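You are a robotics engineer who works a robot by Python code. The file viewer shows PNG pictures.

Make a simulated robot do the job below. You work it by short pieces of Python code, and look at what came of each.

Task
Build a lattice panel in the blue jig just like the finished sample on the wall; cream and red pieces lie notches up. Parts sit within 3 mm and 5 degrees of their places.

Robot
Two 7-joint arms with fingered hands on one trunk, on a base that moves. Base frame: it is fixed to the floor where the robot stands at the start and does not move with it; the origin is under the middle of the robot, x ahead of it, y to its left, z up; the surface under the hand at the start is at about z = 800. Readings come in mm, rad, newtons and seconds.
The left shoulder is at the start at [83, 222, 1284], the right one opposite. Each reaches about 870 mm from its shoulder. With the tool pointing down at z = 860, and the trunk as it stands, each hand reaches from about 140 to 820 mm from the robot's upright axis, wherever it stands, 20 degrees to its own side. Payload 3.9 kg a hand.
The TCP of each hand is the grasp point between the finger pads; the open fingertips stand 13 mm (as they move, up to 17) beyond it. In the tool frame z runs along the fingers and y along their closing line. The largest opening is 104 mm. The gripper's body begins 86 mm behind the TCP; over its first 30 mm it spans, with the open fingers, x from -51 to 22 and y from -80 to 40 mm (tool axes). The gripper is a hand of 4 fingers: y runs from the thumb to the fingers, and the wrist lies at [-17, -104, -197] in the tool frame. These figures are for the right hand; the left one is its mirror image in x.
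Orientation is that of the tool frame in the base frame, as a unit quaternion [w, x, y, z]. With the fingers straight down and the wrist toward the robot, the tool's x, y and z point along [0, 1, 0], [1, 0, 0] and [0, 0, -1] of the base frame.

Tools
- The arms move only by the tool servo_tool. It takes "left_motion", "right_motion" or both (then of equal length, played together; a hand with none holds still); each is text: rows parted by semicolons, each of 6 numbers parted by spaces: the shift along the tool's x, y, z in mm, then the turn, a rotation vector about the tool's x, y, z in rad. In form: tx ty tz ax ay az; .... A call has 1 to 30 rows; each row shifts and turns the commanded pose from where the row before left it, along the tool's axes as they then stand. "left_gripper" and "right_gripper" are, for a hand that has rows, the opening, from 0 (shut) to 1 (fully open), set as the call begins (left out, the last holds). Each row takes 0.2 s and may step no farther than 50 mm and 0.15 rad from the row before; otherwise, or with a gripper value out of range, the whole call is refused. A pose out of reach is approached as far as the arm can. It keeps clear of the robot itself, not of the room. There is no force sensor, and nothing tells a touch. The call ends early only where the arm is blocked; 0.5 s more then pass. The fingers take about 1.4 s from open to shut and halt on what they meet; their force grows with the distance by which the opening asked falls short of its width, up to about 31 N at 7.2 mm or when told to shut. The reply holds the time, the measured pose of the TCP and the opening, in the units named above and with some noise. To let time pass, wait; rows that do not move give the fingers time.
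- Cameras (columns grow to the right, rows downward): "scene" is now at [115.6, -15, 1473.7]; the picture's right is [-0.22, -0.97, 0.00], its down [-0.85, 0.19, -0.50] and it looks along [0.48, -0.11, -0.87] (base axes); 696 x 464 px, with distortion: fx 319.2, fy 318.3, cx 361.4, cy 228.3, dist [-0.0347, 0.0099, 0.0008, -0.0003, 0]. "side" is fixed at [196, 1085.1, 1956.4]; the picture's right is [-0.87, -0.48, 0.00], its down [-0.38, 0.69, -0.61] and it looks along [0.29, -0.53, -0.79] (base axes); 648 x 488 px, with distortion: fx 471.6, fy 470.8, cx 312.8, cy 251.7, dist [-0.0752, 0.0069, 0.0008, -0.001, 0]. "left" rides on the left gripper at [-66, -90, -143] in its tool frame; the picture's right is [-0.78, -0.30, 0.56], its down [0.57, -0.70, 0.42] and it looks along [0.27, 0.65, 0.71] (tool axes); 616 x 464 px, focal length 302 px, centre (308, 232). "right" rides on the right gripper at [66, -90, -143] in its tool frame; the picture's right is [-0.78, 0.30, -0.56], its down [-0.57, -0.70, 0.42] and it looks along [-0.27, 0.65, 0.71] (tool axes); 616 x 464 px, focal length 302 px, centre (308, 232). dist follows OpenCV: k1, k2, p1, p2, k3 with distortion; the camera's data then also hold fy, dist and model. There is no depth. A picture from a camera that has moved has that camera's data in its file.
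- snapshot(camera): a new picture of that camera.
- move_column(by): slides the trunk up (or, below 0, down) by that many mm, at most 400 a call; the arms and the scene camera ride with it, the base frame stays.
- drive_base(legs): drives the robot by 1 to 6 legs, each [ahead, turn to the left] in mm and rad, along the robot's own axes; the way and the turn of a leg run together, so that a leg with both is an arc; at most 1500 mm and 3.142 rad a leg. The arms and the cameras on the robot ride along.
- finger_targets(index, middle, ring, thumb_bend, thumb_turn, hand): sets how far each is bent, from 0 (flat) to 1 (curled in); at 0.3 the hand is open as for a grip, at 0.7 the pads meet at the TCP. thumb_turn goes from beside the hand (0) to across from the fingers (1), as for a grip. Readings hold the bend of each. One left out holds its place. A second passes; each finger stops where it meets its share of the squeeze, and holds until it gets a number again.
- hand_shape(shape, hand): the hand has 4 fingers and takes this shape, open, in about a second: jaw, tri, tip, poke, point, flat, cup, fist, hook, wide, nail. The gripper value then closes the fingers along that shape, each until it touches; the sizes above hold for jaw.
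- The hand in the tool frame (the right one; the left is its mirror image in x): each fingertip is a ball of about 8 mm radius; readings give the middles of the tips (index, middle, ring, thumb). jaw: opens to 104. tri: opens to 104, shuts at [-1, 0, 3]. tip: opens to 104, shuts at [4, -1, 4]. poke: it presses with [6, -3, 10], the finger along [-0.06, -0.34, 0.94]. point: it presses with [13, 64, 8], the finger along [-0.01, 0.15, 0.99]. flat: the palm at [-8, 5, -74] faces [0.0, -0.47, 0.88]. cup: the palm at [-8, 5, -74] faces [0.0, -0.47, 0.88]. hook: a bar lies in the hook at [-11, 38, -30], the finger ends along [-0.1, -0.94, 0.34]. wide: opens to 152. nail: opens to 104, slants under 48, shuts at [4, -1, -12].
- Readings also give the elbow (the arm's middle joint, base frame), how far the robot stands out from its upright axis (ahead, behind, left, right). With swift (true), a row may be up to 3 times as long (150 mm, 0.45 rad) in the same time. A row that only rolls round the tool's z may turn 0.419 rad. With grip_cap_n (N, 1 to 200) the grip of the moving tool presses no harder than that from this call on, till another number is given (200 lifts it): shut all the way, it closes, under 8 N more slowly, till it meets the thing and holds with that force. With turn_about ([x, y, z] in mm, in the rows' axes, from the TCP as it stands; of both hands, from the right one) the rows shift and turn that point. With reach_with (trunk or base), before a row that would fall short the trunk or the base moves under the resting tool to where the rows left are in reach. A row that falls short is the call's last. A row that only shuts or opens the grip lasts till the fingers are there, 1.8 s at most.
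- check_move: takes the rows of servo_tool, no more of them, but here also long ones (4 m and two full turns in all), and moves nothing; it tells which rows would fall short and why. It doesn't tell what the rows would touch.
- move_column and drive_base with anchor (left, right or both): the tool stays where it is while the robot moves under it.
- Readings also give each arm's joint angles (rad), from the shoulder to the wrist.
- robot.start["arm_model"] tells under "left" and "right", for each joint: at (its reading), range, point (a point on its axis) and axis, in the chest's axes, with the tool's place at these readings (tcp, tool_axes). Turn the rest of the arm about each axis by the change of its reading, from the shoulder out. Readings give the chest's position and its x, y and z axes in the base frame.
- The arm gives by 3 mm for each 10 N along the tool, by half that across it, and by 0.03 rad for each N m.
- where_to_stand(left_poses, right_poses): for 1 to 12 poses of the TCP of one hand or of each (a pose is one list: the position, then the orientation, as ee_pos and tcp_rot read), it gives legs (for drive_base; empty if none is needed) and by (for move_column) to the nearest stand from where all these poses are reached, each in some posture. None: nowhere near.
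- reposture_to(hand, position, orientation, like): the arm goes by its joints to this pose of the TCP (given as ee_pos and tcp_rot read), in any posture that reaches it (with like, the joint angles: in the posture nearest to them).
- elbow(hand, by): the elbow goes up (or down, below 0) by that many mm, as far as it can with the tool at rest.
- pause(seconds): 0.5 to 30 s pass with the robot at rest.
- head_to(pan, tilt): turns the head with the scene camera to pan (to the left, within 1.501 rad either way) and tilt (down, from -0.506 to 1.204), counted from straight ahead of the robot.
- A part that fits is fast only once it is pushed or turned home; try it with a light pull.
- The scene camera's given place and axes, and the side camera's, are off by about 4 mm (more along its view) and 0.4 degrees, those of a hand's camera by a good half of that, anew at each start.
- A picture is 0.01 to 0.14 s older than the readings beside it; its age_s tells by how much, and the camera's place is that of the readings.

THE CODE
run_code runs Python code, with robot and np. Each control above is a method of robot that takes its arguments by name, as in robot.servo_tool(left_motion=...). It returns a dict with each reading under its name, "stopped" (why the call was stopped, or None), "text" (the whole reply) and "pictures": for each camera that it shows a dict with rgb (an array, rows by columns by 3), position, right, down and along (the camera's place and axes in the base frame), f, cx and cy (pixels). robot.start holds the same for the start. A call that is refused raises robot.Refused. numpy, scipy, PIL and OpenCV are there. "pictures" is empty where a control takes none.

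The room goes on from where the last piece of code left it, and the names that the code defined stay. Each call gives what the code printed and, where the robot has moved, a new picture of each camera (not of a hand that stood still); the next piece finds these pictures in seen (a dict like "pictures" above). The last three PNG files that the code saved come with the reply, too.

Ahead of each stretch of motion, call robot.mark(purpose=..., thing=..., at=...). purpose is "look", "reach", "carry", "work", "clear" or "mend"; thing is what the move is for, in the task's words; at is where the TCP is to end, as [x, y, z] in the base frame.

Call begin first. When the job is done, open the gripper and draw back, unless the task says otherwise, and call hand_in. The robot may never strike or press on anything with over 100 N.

Request:
begin()

```text
The code runs in /workdir/runs/start0.
clock: 0.0
left_ee_pos: [557.8, 99.9, 1033.5]
left_tcp_rot: [0.0, 0.708, 0.707, -0.001]
left_finger_gap: 103.6
left_shape: jaw
left_bend: [0.3, 0.3, 0.3, 0.3, 0.98]
left_fingertips: [[-11.9, 59.2, 2.7], [11.2, 59.9, 4.2], [35.7, 60.0, 0.0], [0.0, -60.4, 1.0]]
left_joint angles: [0.707, 0.846, -0.869, 2.131, 0.508, -1.511, 1.182]
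left_elbow: [264.4, 398.3, 1148.8]
right_ee_pos: [451.4, -346.8, 1084.2]
right_tcp_rot: [-0.001, 0.707, 0.707, 0.001]
right_finger_gap: 103.4
right_shape: jaw
right_bend: [0.3, 0.3, 0.3, 0.3, 0.98]
right_fingertips: [[12.2, 59.1, 3.3], [-10.7, 60.1, 4.5], [-35.6, 58.8, 0.3], [-0.2, -60.0, 1.2]]
right_joint angles: [0.052, 2.56, -0.618, 2.429, 0.483, -0.113, 1.852]
right_elbow: [85.3, -396.9, 1512.3]
trunk travel left (down, up): [-732.0, 208.0]
robot x, y, heading: [-0.3, 2.8, 0.005]
stands out: [635.0, 235.0, 474.0, 472.0]
chest position: [0.5, 0.6, 1279.9]
chest axes: [[1.0, 0.0, -0.0002], [0.0, 1.0, 0.0001], [0.0002, -0.0001, 1.0]]
head pan, tilt: [-0.225, 1.051]
at 0 s; pictures: scene, right, left, side
```

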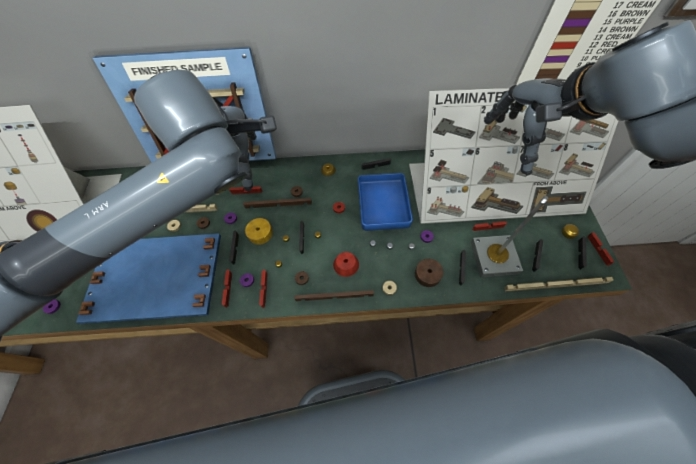

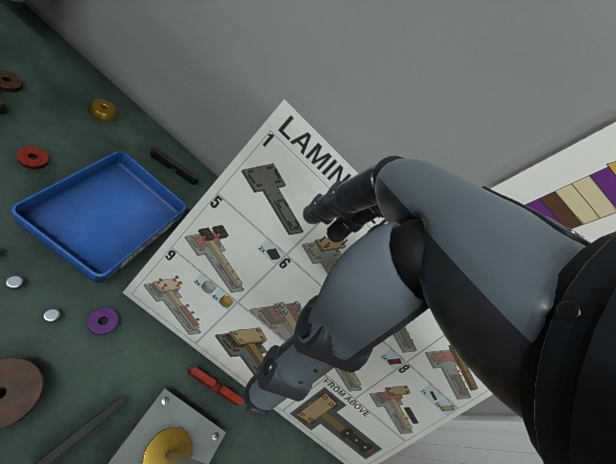

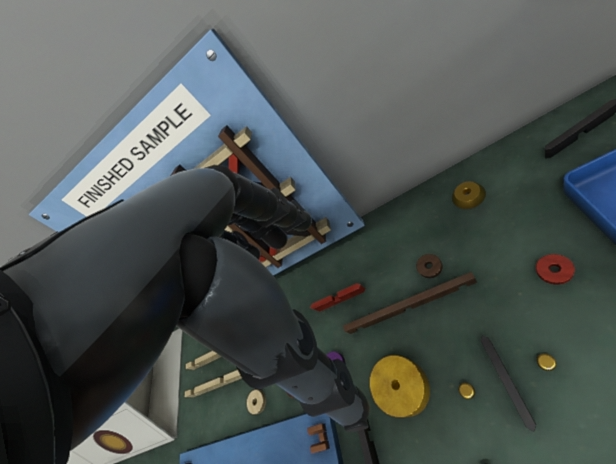

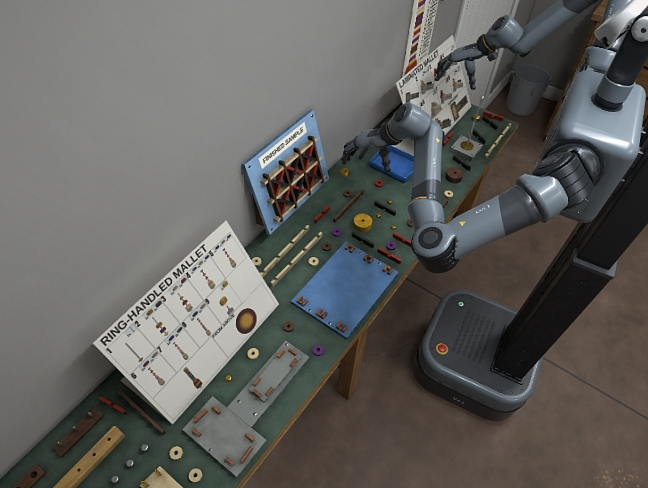

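```python
import numpy as np, cv2, os
from PIL import Image
print(os.getcwd(), os.listdir('.'))
print(robot.start.keys())
P=robot.start['pictures']
for k,v in P.items():
    print(k,{a:(b if a!='rgb' else b.shape) for a,b in v.items()})
print(robot.start['arm_model'])
def crop(pic,x0,y0,x1,y1,s,name):
    im=pic['rgb'] if isinstance(pic,dict) else pic
    c=np.ascontiguousarray(im[y0:y1,x0:x1]).astype(np.uint8)
    c=cv2.resize(c,None,fx=s,fy=s,interpolation=cv2.INTER_CUBIC)
    Image.fromarray(c).save(name)
crop(P['side'],230,100,350,250,7,'a.png')
crop(P['scene'],0,140,350,340,4,'b.png')
crop(P['scene'],330,140,660,340,4,'c.png')
```

```text
/workdir/runs/start0 ['now.json', '.link', '.new', '.mark', '.shown', 'printed.txt', 'pics']
dict_keys(['stopped', 'text', 'clock', 'left_ee_pos', 'left_tcp_rot', 'left_finger_gap', 'left_shape', 'left_bend', 'left_fingertips', 'left_joint angles', 'left_elbow', 'right_ee_pos', 'right_tcp_rot', 'right_finger_gap', 'right_shape', 'right_bend', 'right_fingertips', 'right_joint angles', 'right_elbow', 'trunk travel left (down, up)', 'robot x, y, heading', 'stands out', 'chest position', 'chest axes', 'head pan, tilt', 'pictures', 'arm_model'])
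scene {'position': array([ 115.6,  -15. , 1473.7]), 'right': array([-0.224 , -0.9746,  0.    ]), 'down': array([-0.8457,  0.1943, -0.4971]), 'along': array([ 0.4845, -0.1113, -0.8677]), 'f': 319.2, 'cx': 361.4, 'cy': 228.3, 'fy': 318.3, 'dist': array([-0.0347,  0.0099,  0.0008, -0.0003,  0.    ]), 'model': 'radial', 'age_s': 0.081, 'rgb': (464, 696, 3)}
right {'position': array([ 362.1, -280.1, 1228.2]), 'right': array([ 0.2965, -0.7763,  0.5564]), 'down': array([-0.702 , -0.5721, -0.4241]), 'along': array([ 0.6476, -0.2649, -0.7145]), 'f': 302.4, 'cx': 308.0, 'cy': 232.0, 'age_s': 0.076, 'rgb': (464, 616, 3)}
left {'position': array([ 467.2,   32. , 1176.3]), 'right': array([-0.2958, -0.7761, -0.5569]), 'down': array([-0.7012,  0.5723, -0.4251]), 'along': array([ 0.6486,  0.2648, -0.7135]), 'f': 302.4, 'cx': 308.0, 'cy': 232.0, 'age_s': 0.065, 'rgb': (464, 616, 3)}
side {'position': array([ 196. , 1085.1, 1956.4]), 'right': array([-0.8746, -0.4848,  0.    ]), 'down': array([-0.3848,  0.6943, -0.6081]), 'along': array([ 0.2948, -0.5319, -0.7939]), 'f': 471.6, 'cx': 312.8, 'cy': 251.7, 'fy': 470.8, 'dist': array([-0.0752,  0.0069,  0.0008, -0.001 ,  0.    ]), 'model': 'radial', 'age_s': 0.08, 'rgb': (488, 648, 3)}
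{'left': {'at': [0.70721, 0.84631, -0.86952, 2.13122, 0.50719, -1.51058, 1.18159], 'range': [[-1.15192, 2.96706], [-0.40143, 2.56563], [-2.56563, 2.56563], [0.03491, 2.51327], [-2.86234, 2.86234], [-2.00713, 2.00713], [-3.00197, 3.00197]], 'point': [[69.8, 153.6, 0.1], [83.2, 221.7, 4.8], [131.3, 281.4, -35.7], [266.0, 401.1, -132.6], [328.8, 307.3, -126.1], [452.8, 116.6, -50.1], [485.9, 116.6, -94.0]], 'axis': [[0.0, -0.9554, -0.2955], [0.7601, -0.192, 0.6208], [-0.5552, -0.6883, 0.4669], [-0.3628, -0.3047, -0.8806], [-0.3388, 0.9235, -0.18], [-0.7388, -0.3795, -0.5569], [-0.6019, 0.0, 0.7986]], 'slides': [False, False, False, False, False, False, False], 'tcp': [557.3, 99.8, -246.6], 'tool_axes': [[-0.0001, 1.0, 0.0], [1.0, 0.0001, 0.0001], [0.0001, 0.0, -1.0]]}, 'right': {'at': [0.05201, 2.56005, -0.6175, 2.4288, 0.48398, -0.11275, 1.85249], 'range': [[-1.15192, 2.96706], [-0.40143, 2.56563], [-2.56563, 2.56563], [0.03491, 2.51327], [-2.86234, 2.86234], [-2.00713, 2.00713], [-3.00197, 3.00197]], 'point': [[69.8, -153.5, 0.1], [70.9, -223.0, 0.1], [68.0, -270.7, 72.5], [86.2, -395.9, 233.3], [166.9, -405.5, 154.7], [346.9, -363.5, 1.9], [380.0, -363.5, -42.0]], 'axis': [[0.0, -0.9553, 0.2956], [-0.9986, -0.0154, -0.0499], [-0.0332, -0.5496, 0.8348], [0.5454, 0.6899, 0.4759], [0.5729, 0.1077, -0.8125], [0.7675, 0.2776, 0.5779], [0.6016, -0.0004, -0.7988]], 'slides': [False, False, False, False, False, False, False], 'tcp': [451.3, -346.7, -194.6], 'tool_axes': [[0.0005, 1.0, -0.0001], [1.0, -0.0005, -0.0003], [-0.0003, -0.0001, -1.0]]}}
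at 0 s; pictures: a.png, b.png, c.png
```

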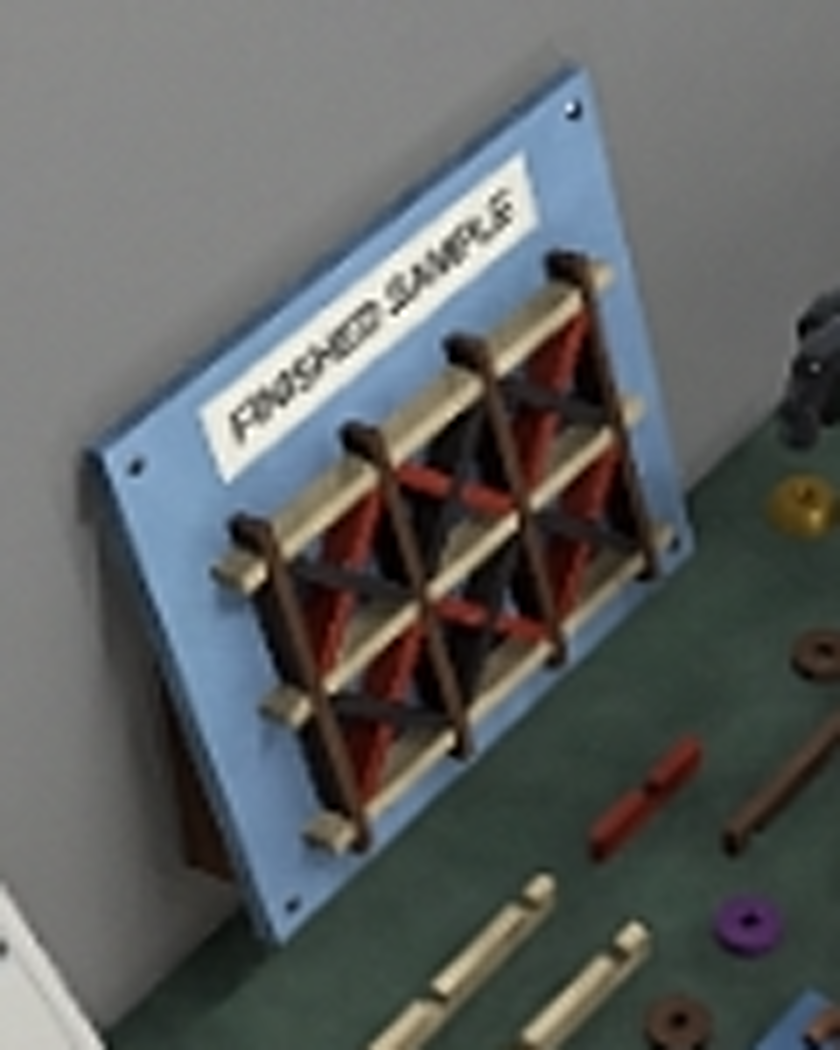

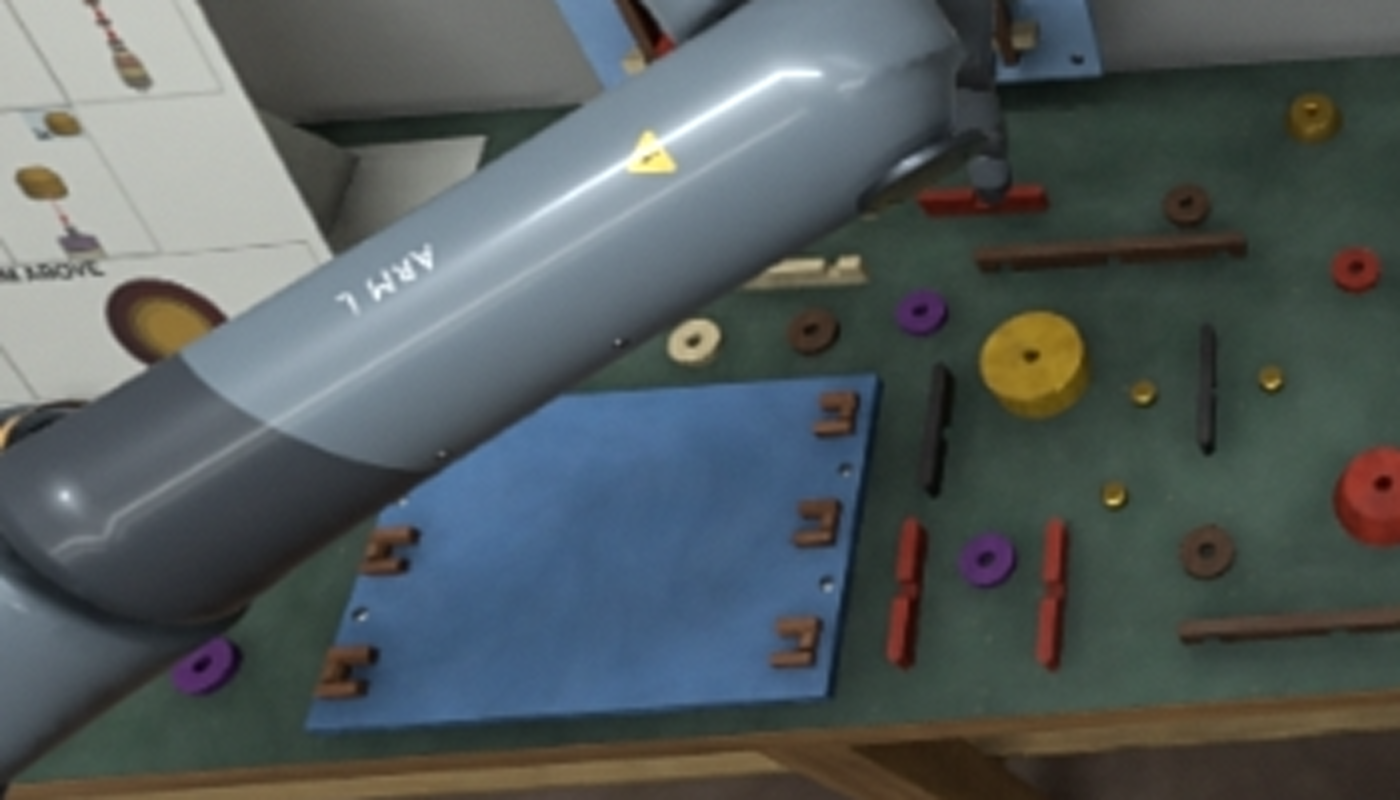

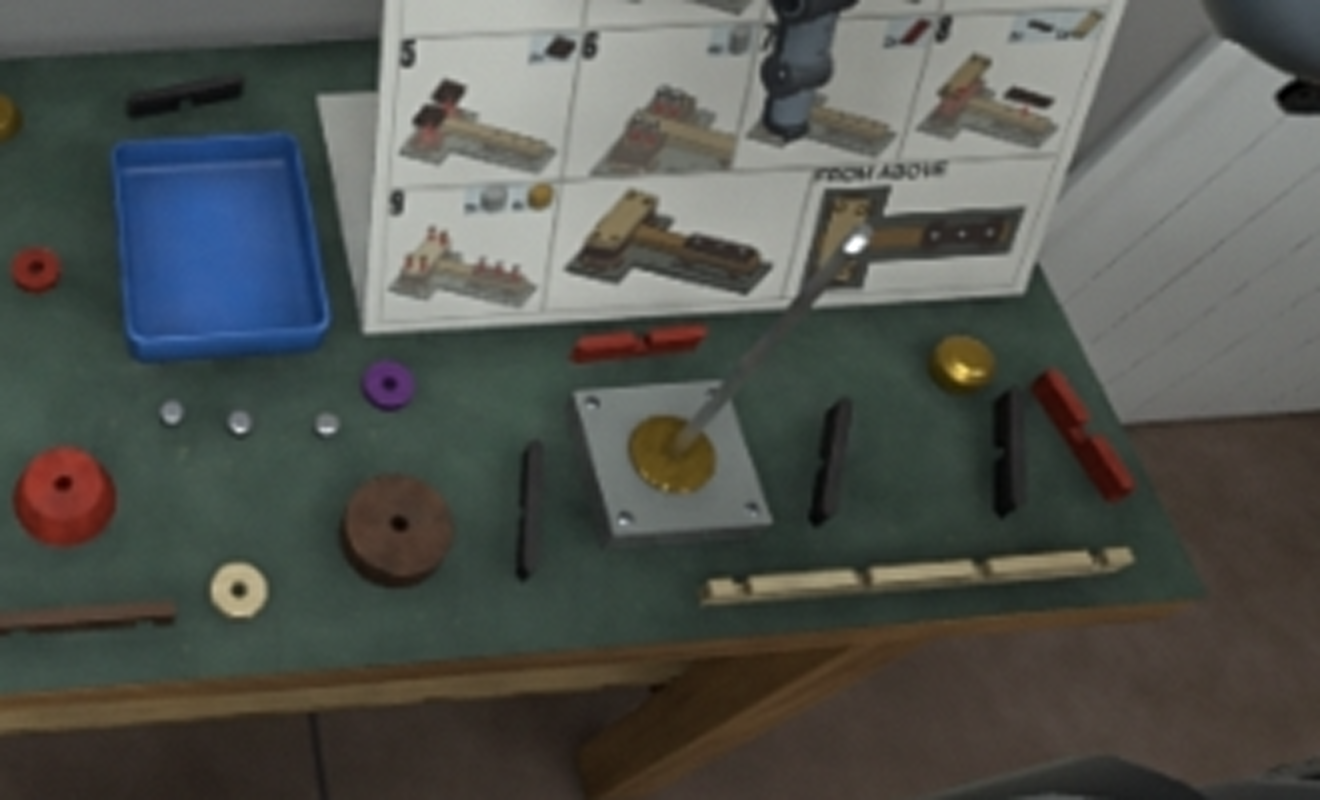

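```python
def avg(cam,n=8):
    ims=[];pic=None
    for i in range(n):
        r=robot.snapshot(camera=cam)
        pic=r['pictures'][cam]; ims.append(pic['rgb'].astype(np.float32))
    pic=dict(pic); pic['rgb']=np.clip(np.mean(ims,0)+0.5,0,255).astype(np.uint8); pic['f32']=np.mean(ims,0)
    return pic
r=robot.snapshot(camera='side'); print(r.keys(), r['text'])
side0=avg('side'); scene0=avg('scene'); left0=avg('left'); right0=avg('right')
crop(side0,0,300,330,488,4,'a.png')
crop(side0,220,160,430,370,5,'b.png')
crop(side0,360,80,540,220,6,'c.png')
```

```text
dict_keys(['stopped', 'text', 'taken', 'pictures']) taken
at 0 s; pictures: a.png, b.png, c.png
```

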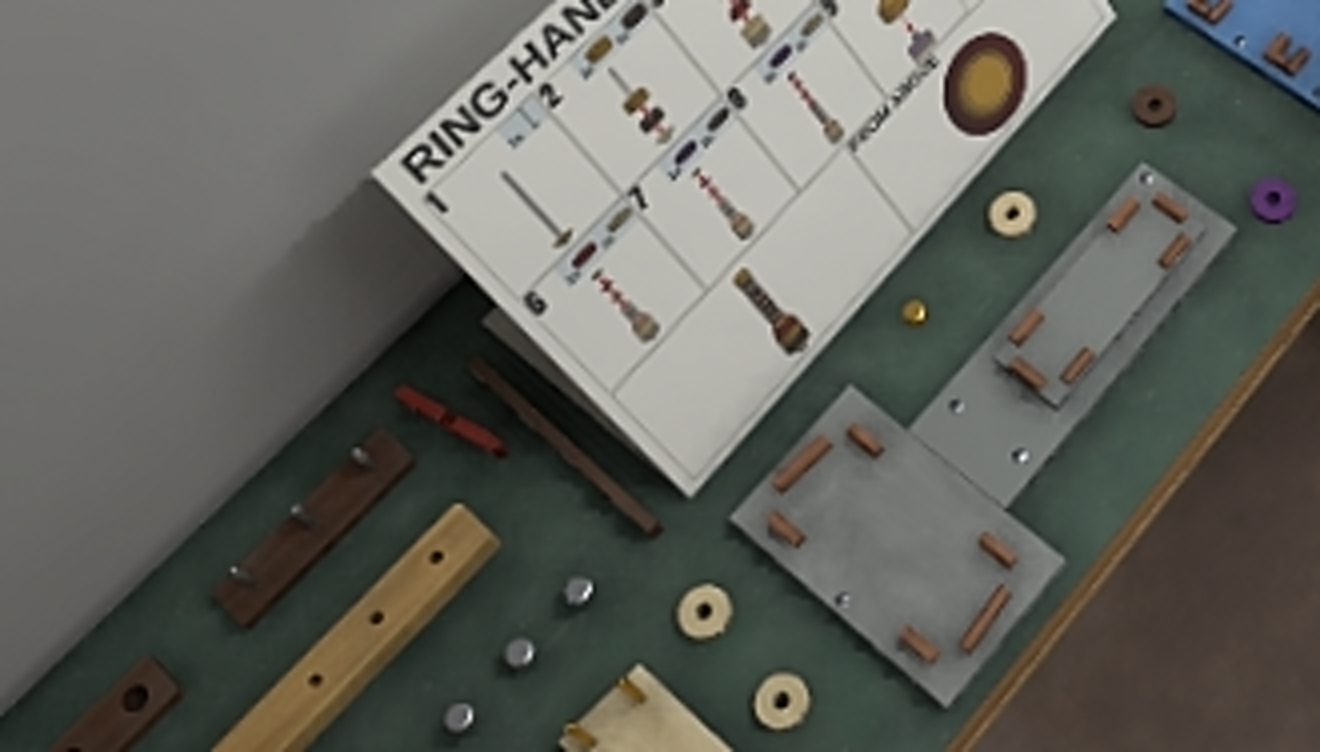

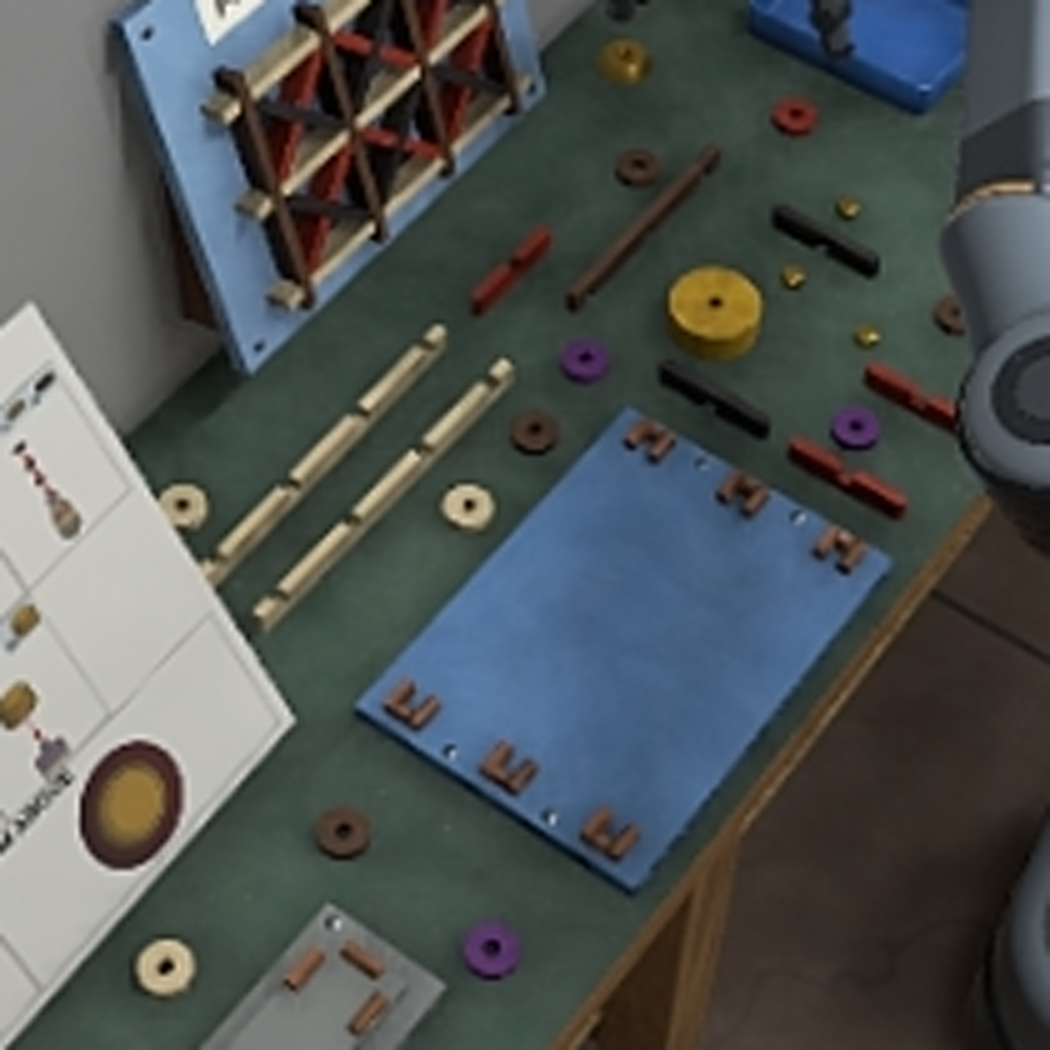

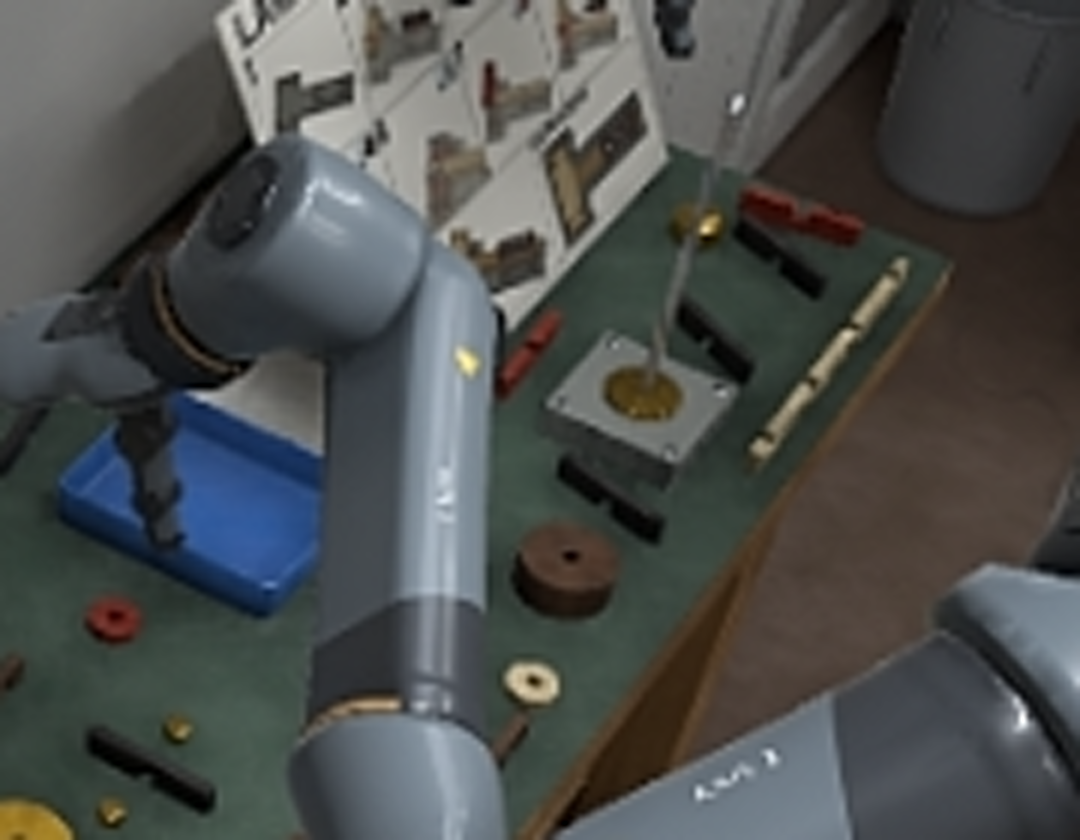

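```python
from scipy.spatial.transform import Rotation as Rot
def camR(p):
    R=np.array([p['right'],p['down'],p['along']],float)
    U,S,Vt=np.linalg.svd(R); return U@Vt
def camK(p): return np.array([[p['f'],0,p['cx']],[0,p.get('fy',p['f']),p['cy']],[0,0,1.]])
def proj(p,X):
    X=np.asarray(X,float); sh=X.shape[:-1]
    c=(X.reshape(-1,3)-p['position'])@camR(p).T
    x=c[:,0]/c[:,2]; y=c[:,1]/c[:,2]
    if 'dist' in p and p['dist'] is not None:
        k1,k2,p1,p2,k3=p['dist']; r2=x*x+y*y
        g=1+k1*r2+k2*r2**2+k3*r2**3
        x,y=x*g+2*p1*x*y+p2*(r2+2*x*x), y*g+p1*(r2+2*y*y)+2*p2*x*y
    u=p['f']*x+p['cx']; v=p.get('fy',p['f'])*y+p['cy']
    o=np.stack([u,v],-1); o[c[:,2]<=1]=-1e4
    return o.reshape(sh+(2,))
def ray(p,uv):
    uv=np.asarray(uv,float).reshape(-1,1,2)
    d=p['dist'] if 'dist' in p else np.zeros(5)
    n=cv2.undistortPointsIter(uv,camK(p),np.array(d,float),None,None,(3,50,1e-9)).reshape(-1,2)
    v=np.c_[n,np.ones(len(n))]@camR(p)
    return v/np.linalg.norm(v,axis=1)[:,None]
def onz(p,uv,z):
    v=ray(p,uv); t=(z-p['position'][2])/v[:,2]
    o=p['position']+v*t[:,None]
    return o[0] if np.ndim(uv)==1 else o
def tri(obs):
    A=np.zeros((3,3));b=np.zeros(3)
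    for p,uv in obs:
        v=ray(p,uv)[0]; M=np.eye(3)-np.outer(v,v); A+=M; b+=M@p['position']
    X=np.linalg.solve(A,b)
    return X,[np.round(proj(p,X)-uv,2) for p,uv in obs]
def ortho(p,x0,x1,y0,y1,z,s,name=None,grid=50,gain=1.0):
    # up = +x, left = +y
    H=int((x1-x0)*s);W=int((y1-y0)*s)
    xs=x1-(np.arange(H)+0.5)/s; ys=y1-(np.arange(W)+0.5)/s
    X=np.stack(list(np.meshgrid(xs,ys,indexing='ij'))+[np.full((H,W),z)],-1)
    uv=proj(p,X).astype(np.float32)
    im=cv2.remap(np.ascontiguousarray(p['rgb']),uv[...,0],uv[...,1],cv2.INTER_CUBIC)
    im=np.clip(im.astype(float)*gain,0,255).astype(np.uint8)
    if grid:
        ov=im.copy()
        for x in np.arange(np.ceil(x0/grid)*grid,x1,grid):
            r=int((x1-x)*s); cv2.line(ov,(0,r),(W,r),(255,255,255),1); cv2.putText(im,str(int(x)),(2,r-2),0,0.45,(255,255,0),1)
        for y in np.arange(np.ceil(y0/grid)*grid,y1,grid):
            c=int((y1-y)*s); cv2.line(ov,(c,0),(c,H),(255,255,255),1); cv2.putText(im,str(int(y)),(c+2,12),0,0.45,(255,255,0),1)
        im=cv2.addWeighted(im,0.8,ov,0.2,0)
    if name: Image.fromarray(im).save(name)
    return im
print(np.abs(side0['f32']-P['side']['rgb']).mean())
ortho(scene0,250,800,-750,700,800,1.1,'a.png')
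ortho(side0,250,800,-750,700,800,1.1,'b.png')
ortho(side0,250,800,400,1500,800,1.3,'c.png')
```

```text
0.67620367
at 0 s; pictures: a.png, b.png, c.png
```

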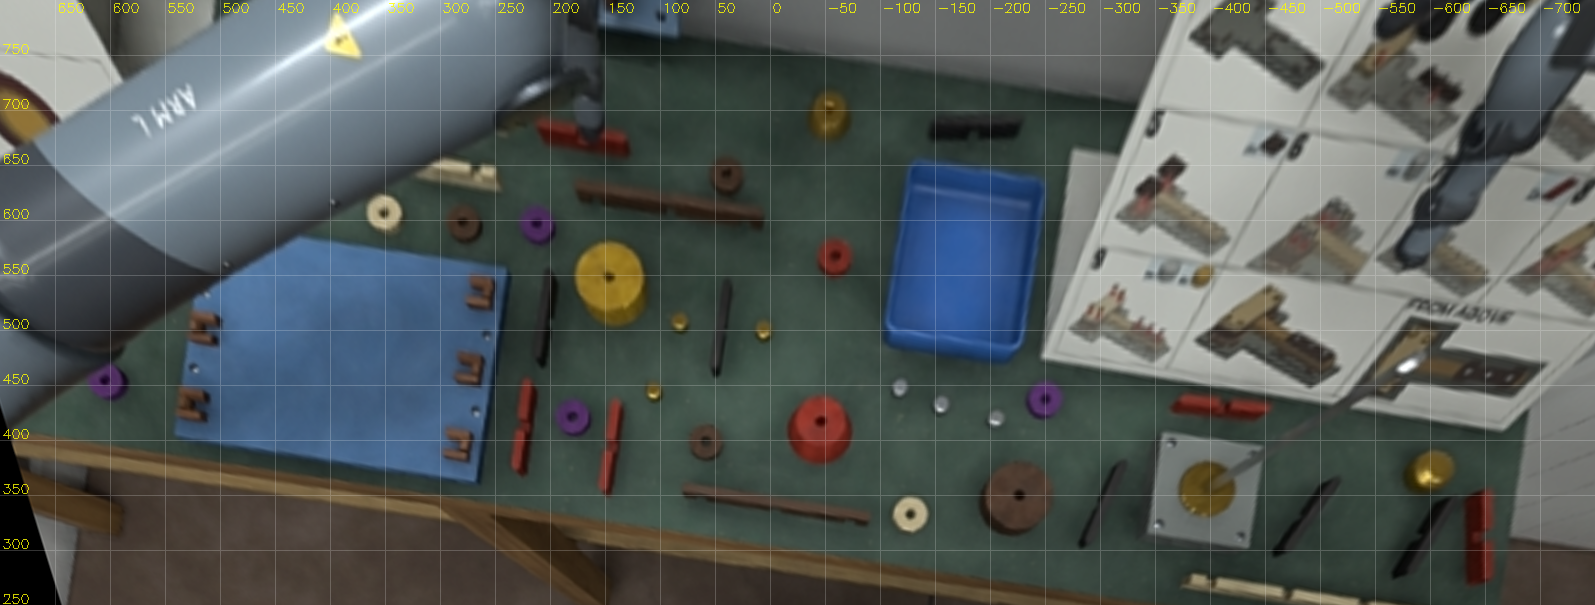

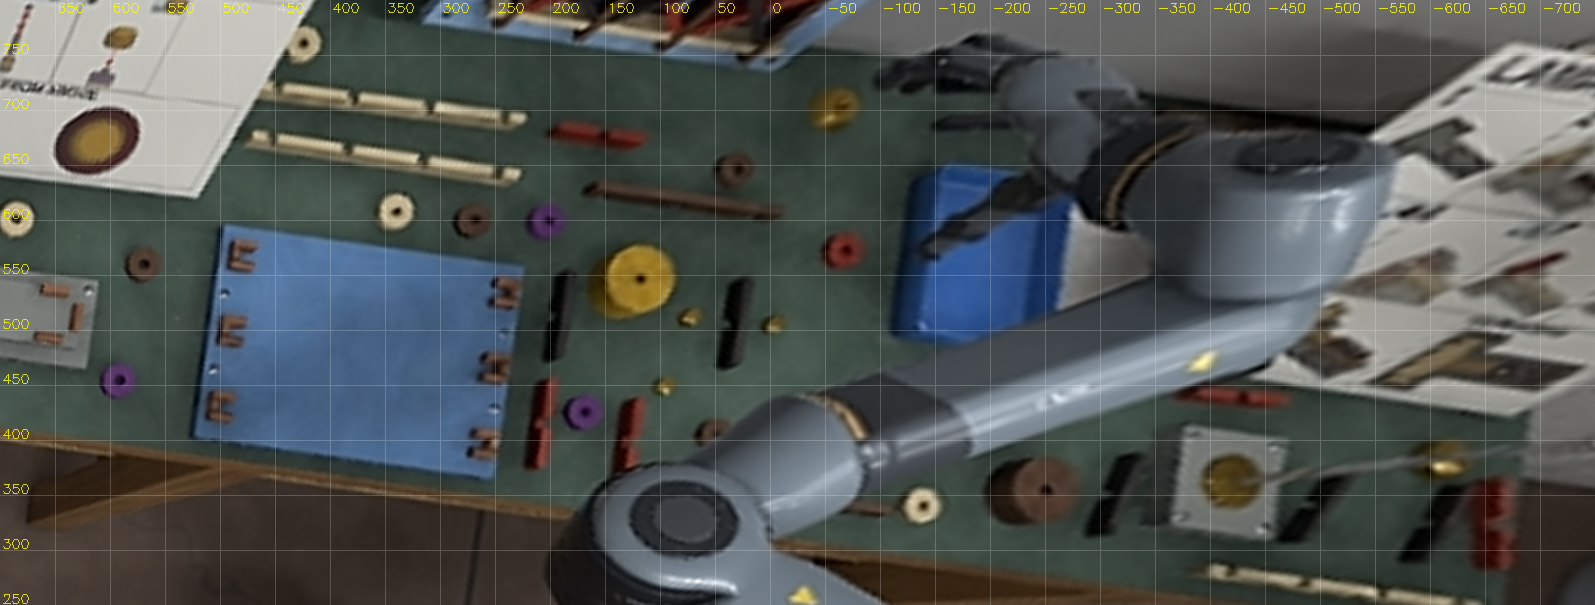

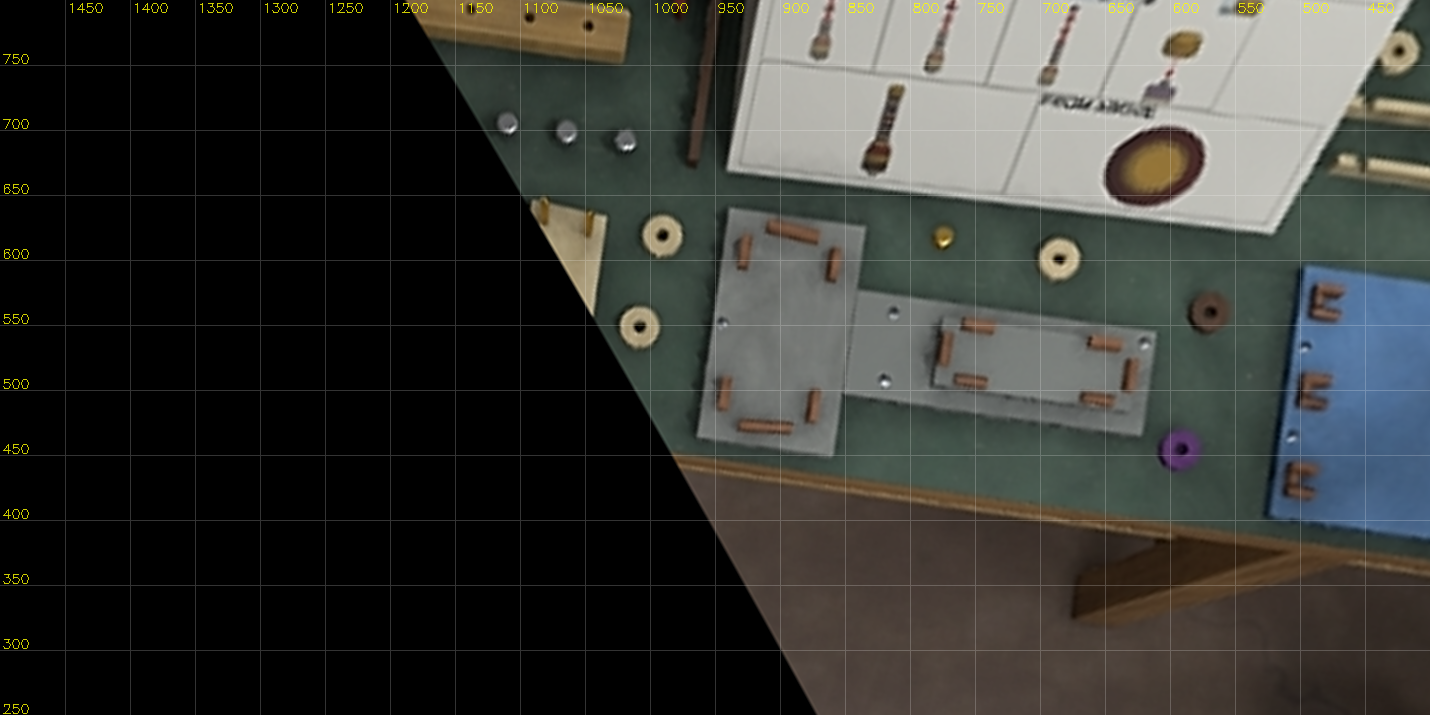

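```python
robot.mark(purpose='look',thing='brown piece',at=[557.8,99.9,1033.5])
r=robot.head_to(pan=0.95,tilt=0.62)
print(r['text'])
scene1=avg('scene')
crop(scene1,0,0,696,464,2,'a.png')
ortho(scene1,300,1100,700,2200,800,1.0,'b.png')
```

```text
clock: 1.8
left_ee_pos: [557.7, 99.9, 1033.5]
left_tcp_rot: [0.0, 0.708, 0.707, -0.001]
left_finger_gap: 103.6
left_shape: jaw
left_bend: [0.3, 0.3, 0.3, 0.3, 0.98]
left_fingertips: [[-11.9, 59.2, 2.7], [11.2, 59.9, 4.2], [35.7, 60.0, 0.0], [0.0, -60.4, 1.0]]
left_joint angles: [0.707, 0.846, -0.869, 2.131, 0.508, -1.511, 1.182]
left_elbow: [264.4, 398.3, 1148.8]
right_ee_pos: [451.3, -346.9, 1084.2]
right_tcp_rot: [-0.001, 0.707, 0.707, 0.001]
right_finger_gap: 103.4
right_shape: jaw
right_bend: [0.3, 0.3, 0.3, 0.3, 0.98]
right_fingertips: [[12.2, 59.1, 3.3], [-10.7, 60.1, 4.5], [-35.6, 58.8, 0.3], [-0.2, -60.0, 1.2]]
right_joint angles: [0.052, 2.56, -0.618, 2.429, 0.483, -0.113, 1.852]
right_elbow: [85.3, -396.9, 1512.3]
trunk travel left (down, up): [-732.0, 208.0]
robot x, y, heading: [-0.3, 2.8, 0.005]
stands out: [635.0, 235.0, 474.0, 472.0]
chest position: [0.5, 0.6, 1279.9]
chest axes: [[1.0, 0.0, -0.0001], [0.0, 1.0, 0.0001], [0.0001, -0.0001, 1.0]]
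head pan, tilt: [0.949, 0.62]
at 2 s; pictures: scene, side, a.png, b.png
```

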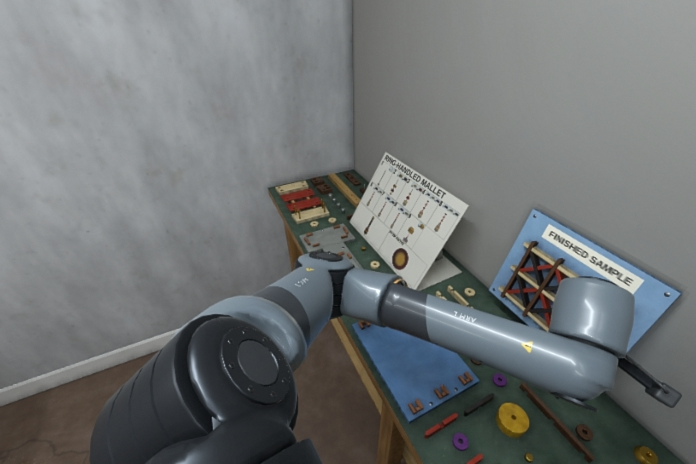

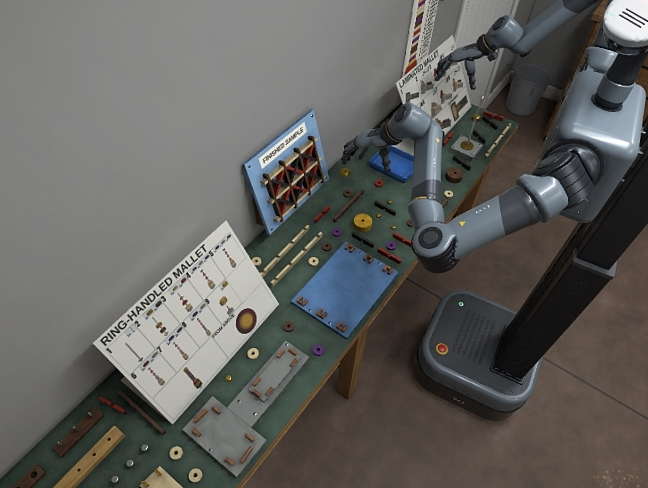

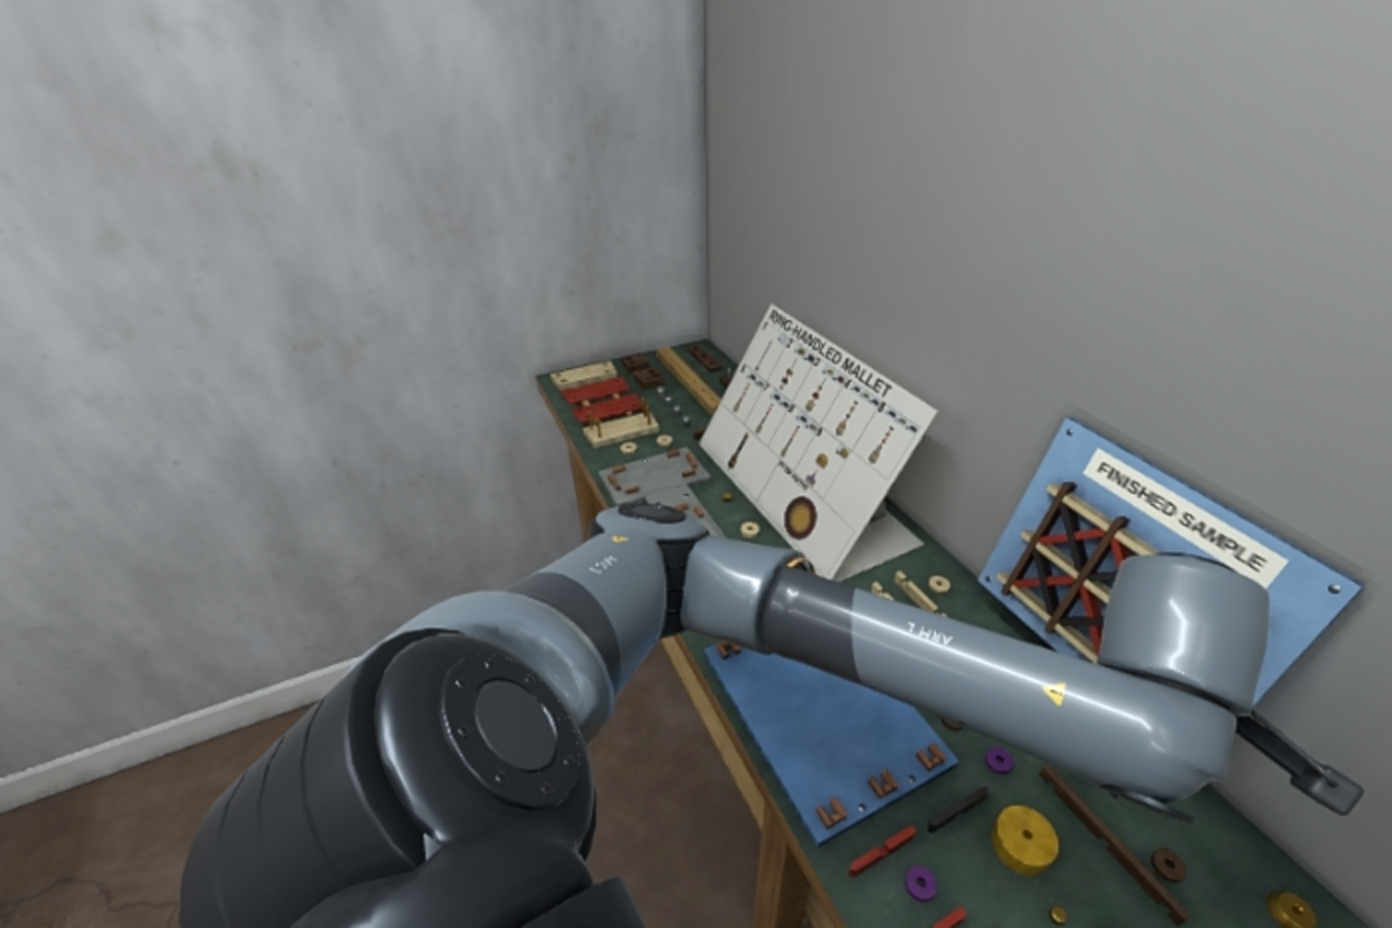

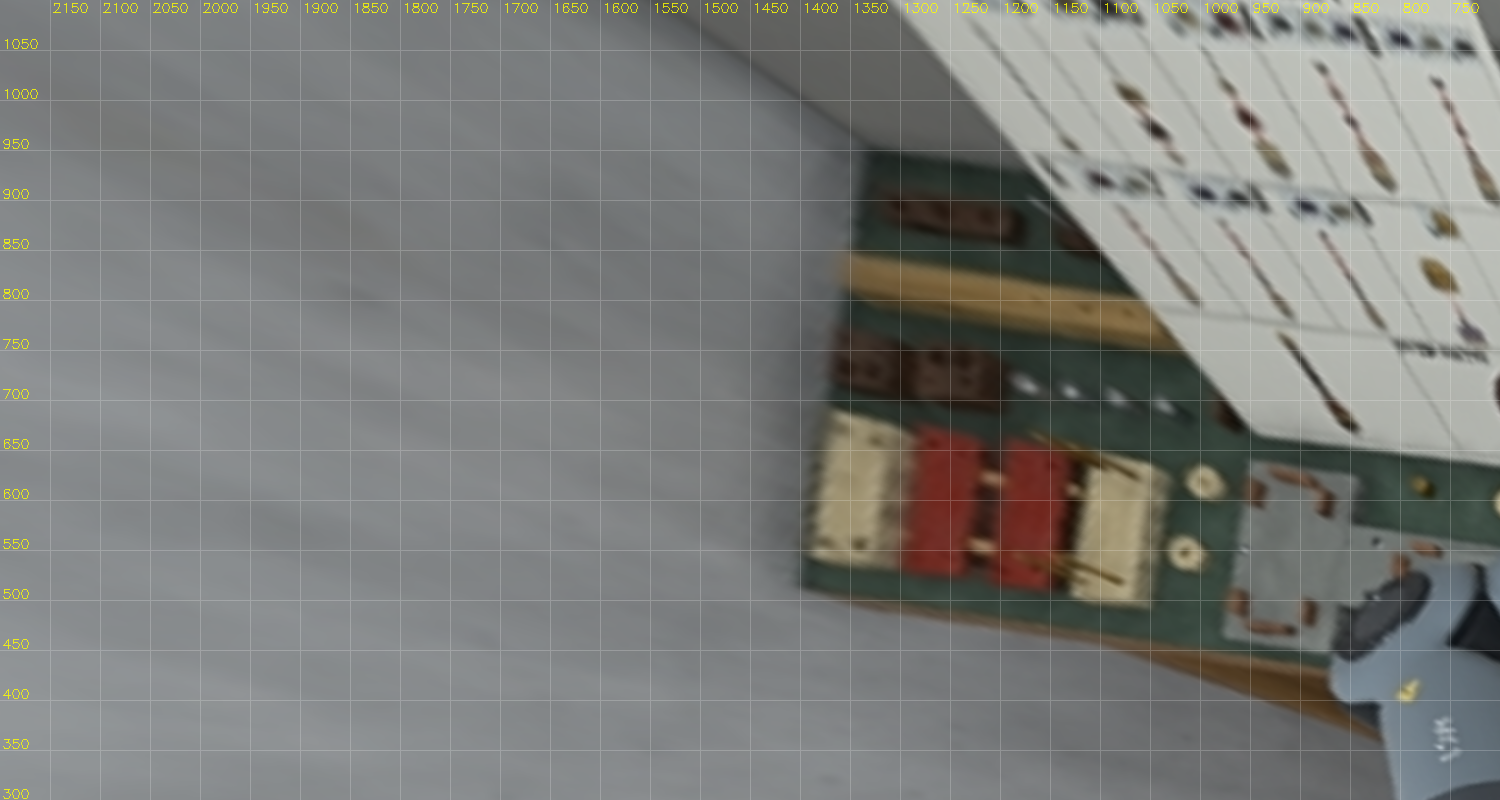

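```python
im=side0['f32']; g=np.clip((im/255)**0.6*255*1.1,0,255).astype(np.uint8)
crop(g,360,70,440,150,12,'a.png')
im=right0['f32']; g=np.clip((im/255)**0.6*255*1.1,0,255).astype(np.uint8)
crop(g,0,0,616,464,2,'b.png')
crop(scene1,470,190,696,370,6,'c.png')
```

```text
at 2 s; pictures: a.png, b.png, c.png
```

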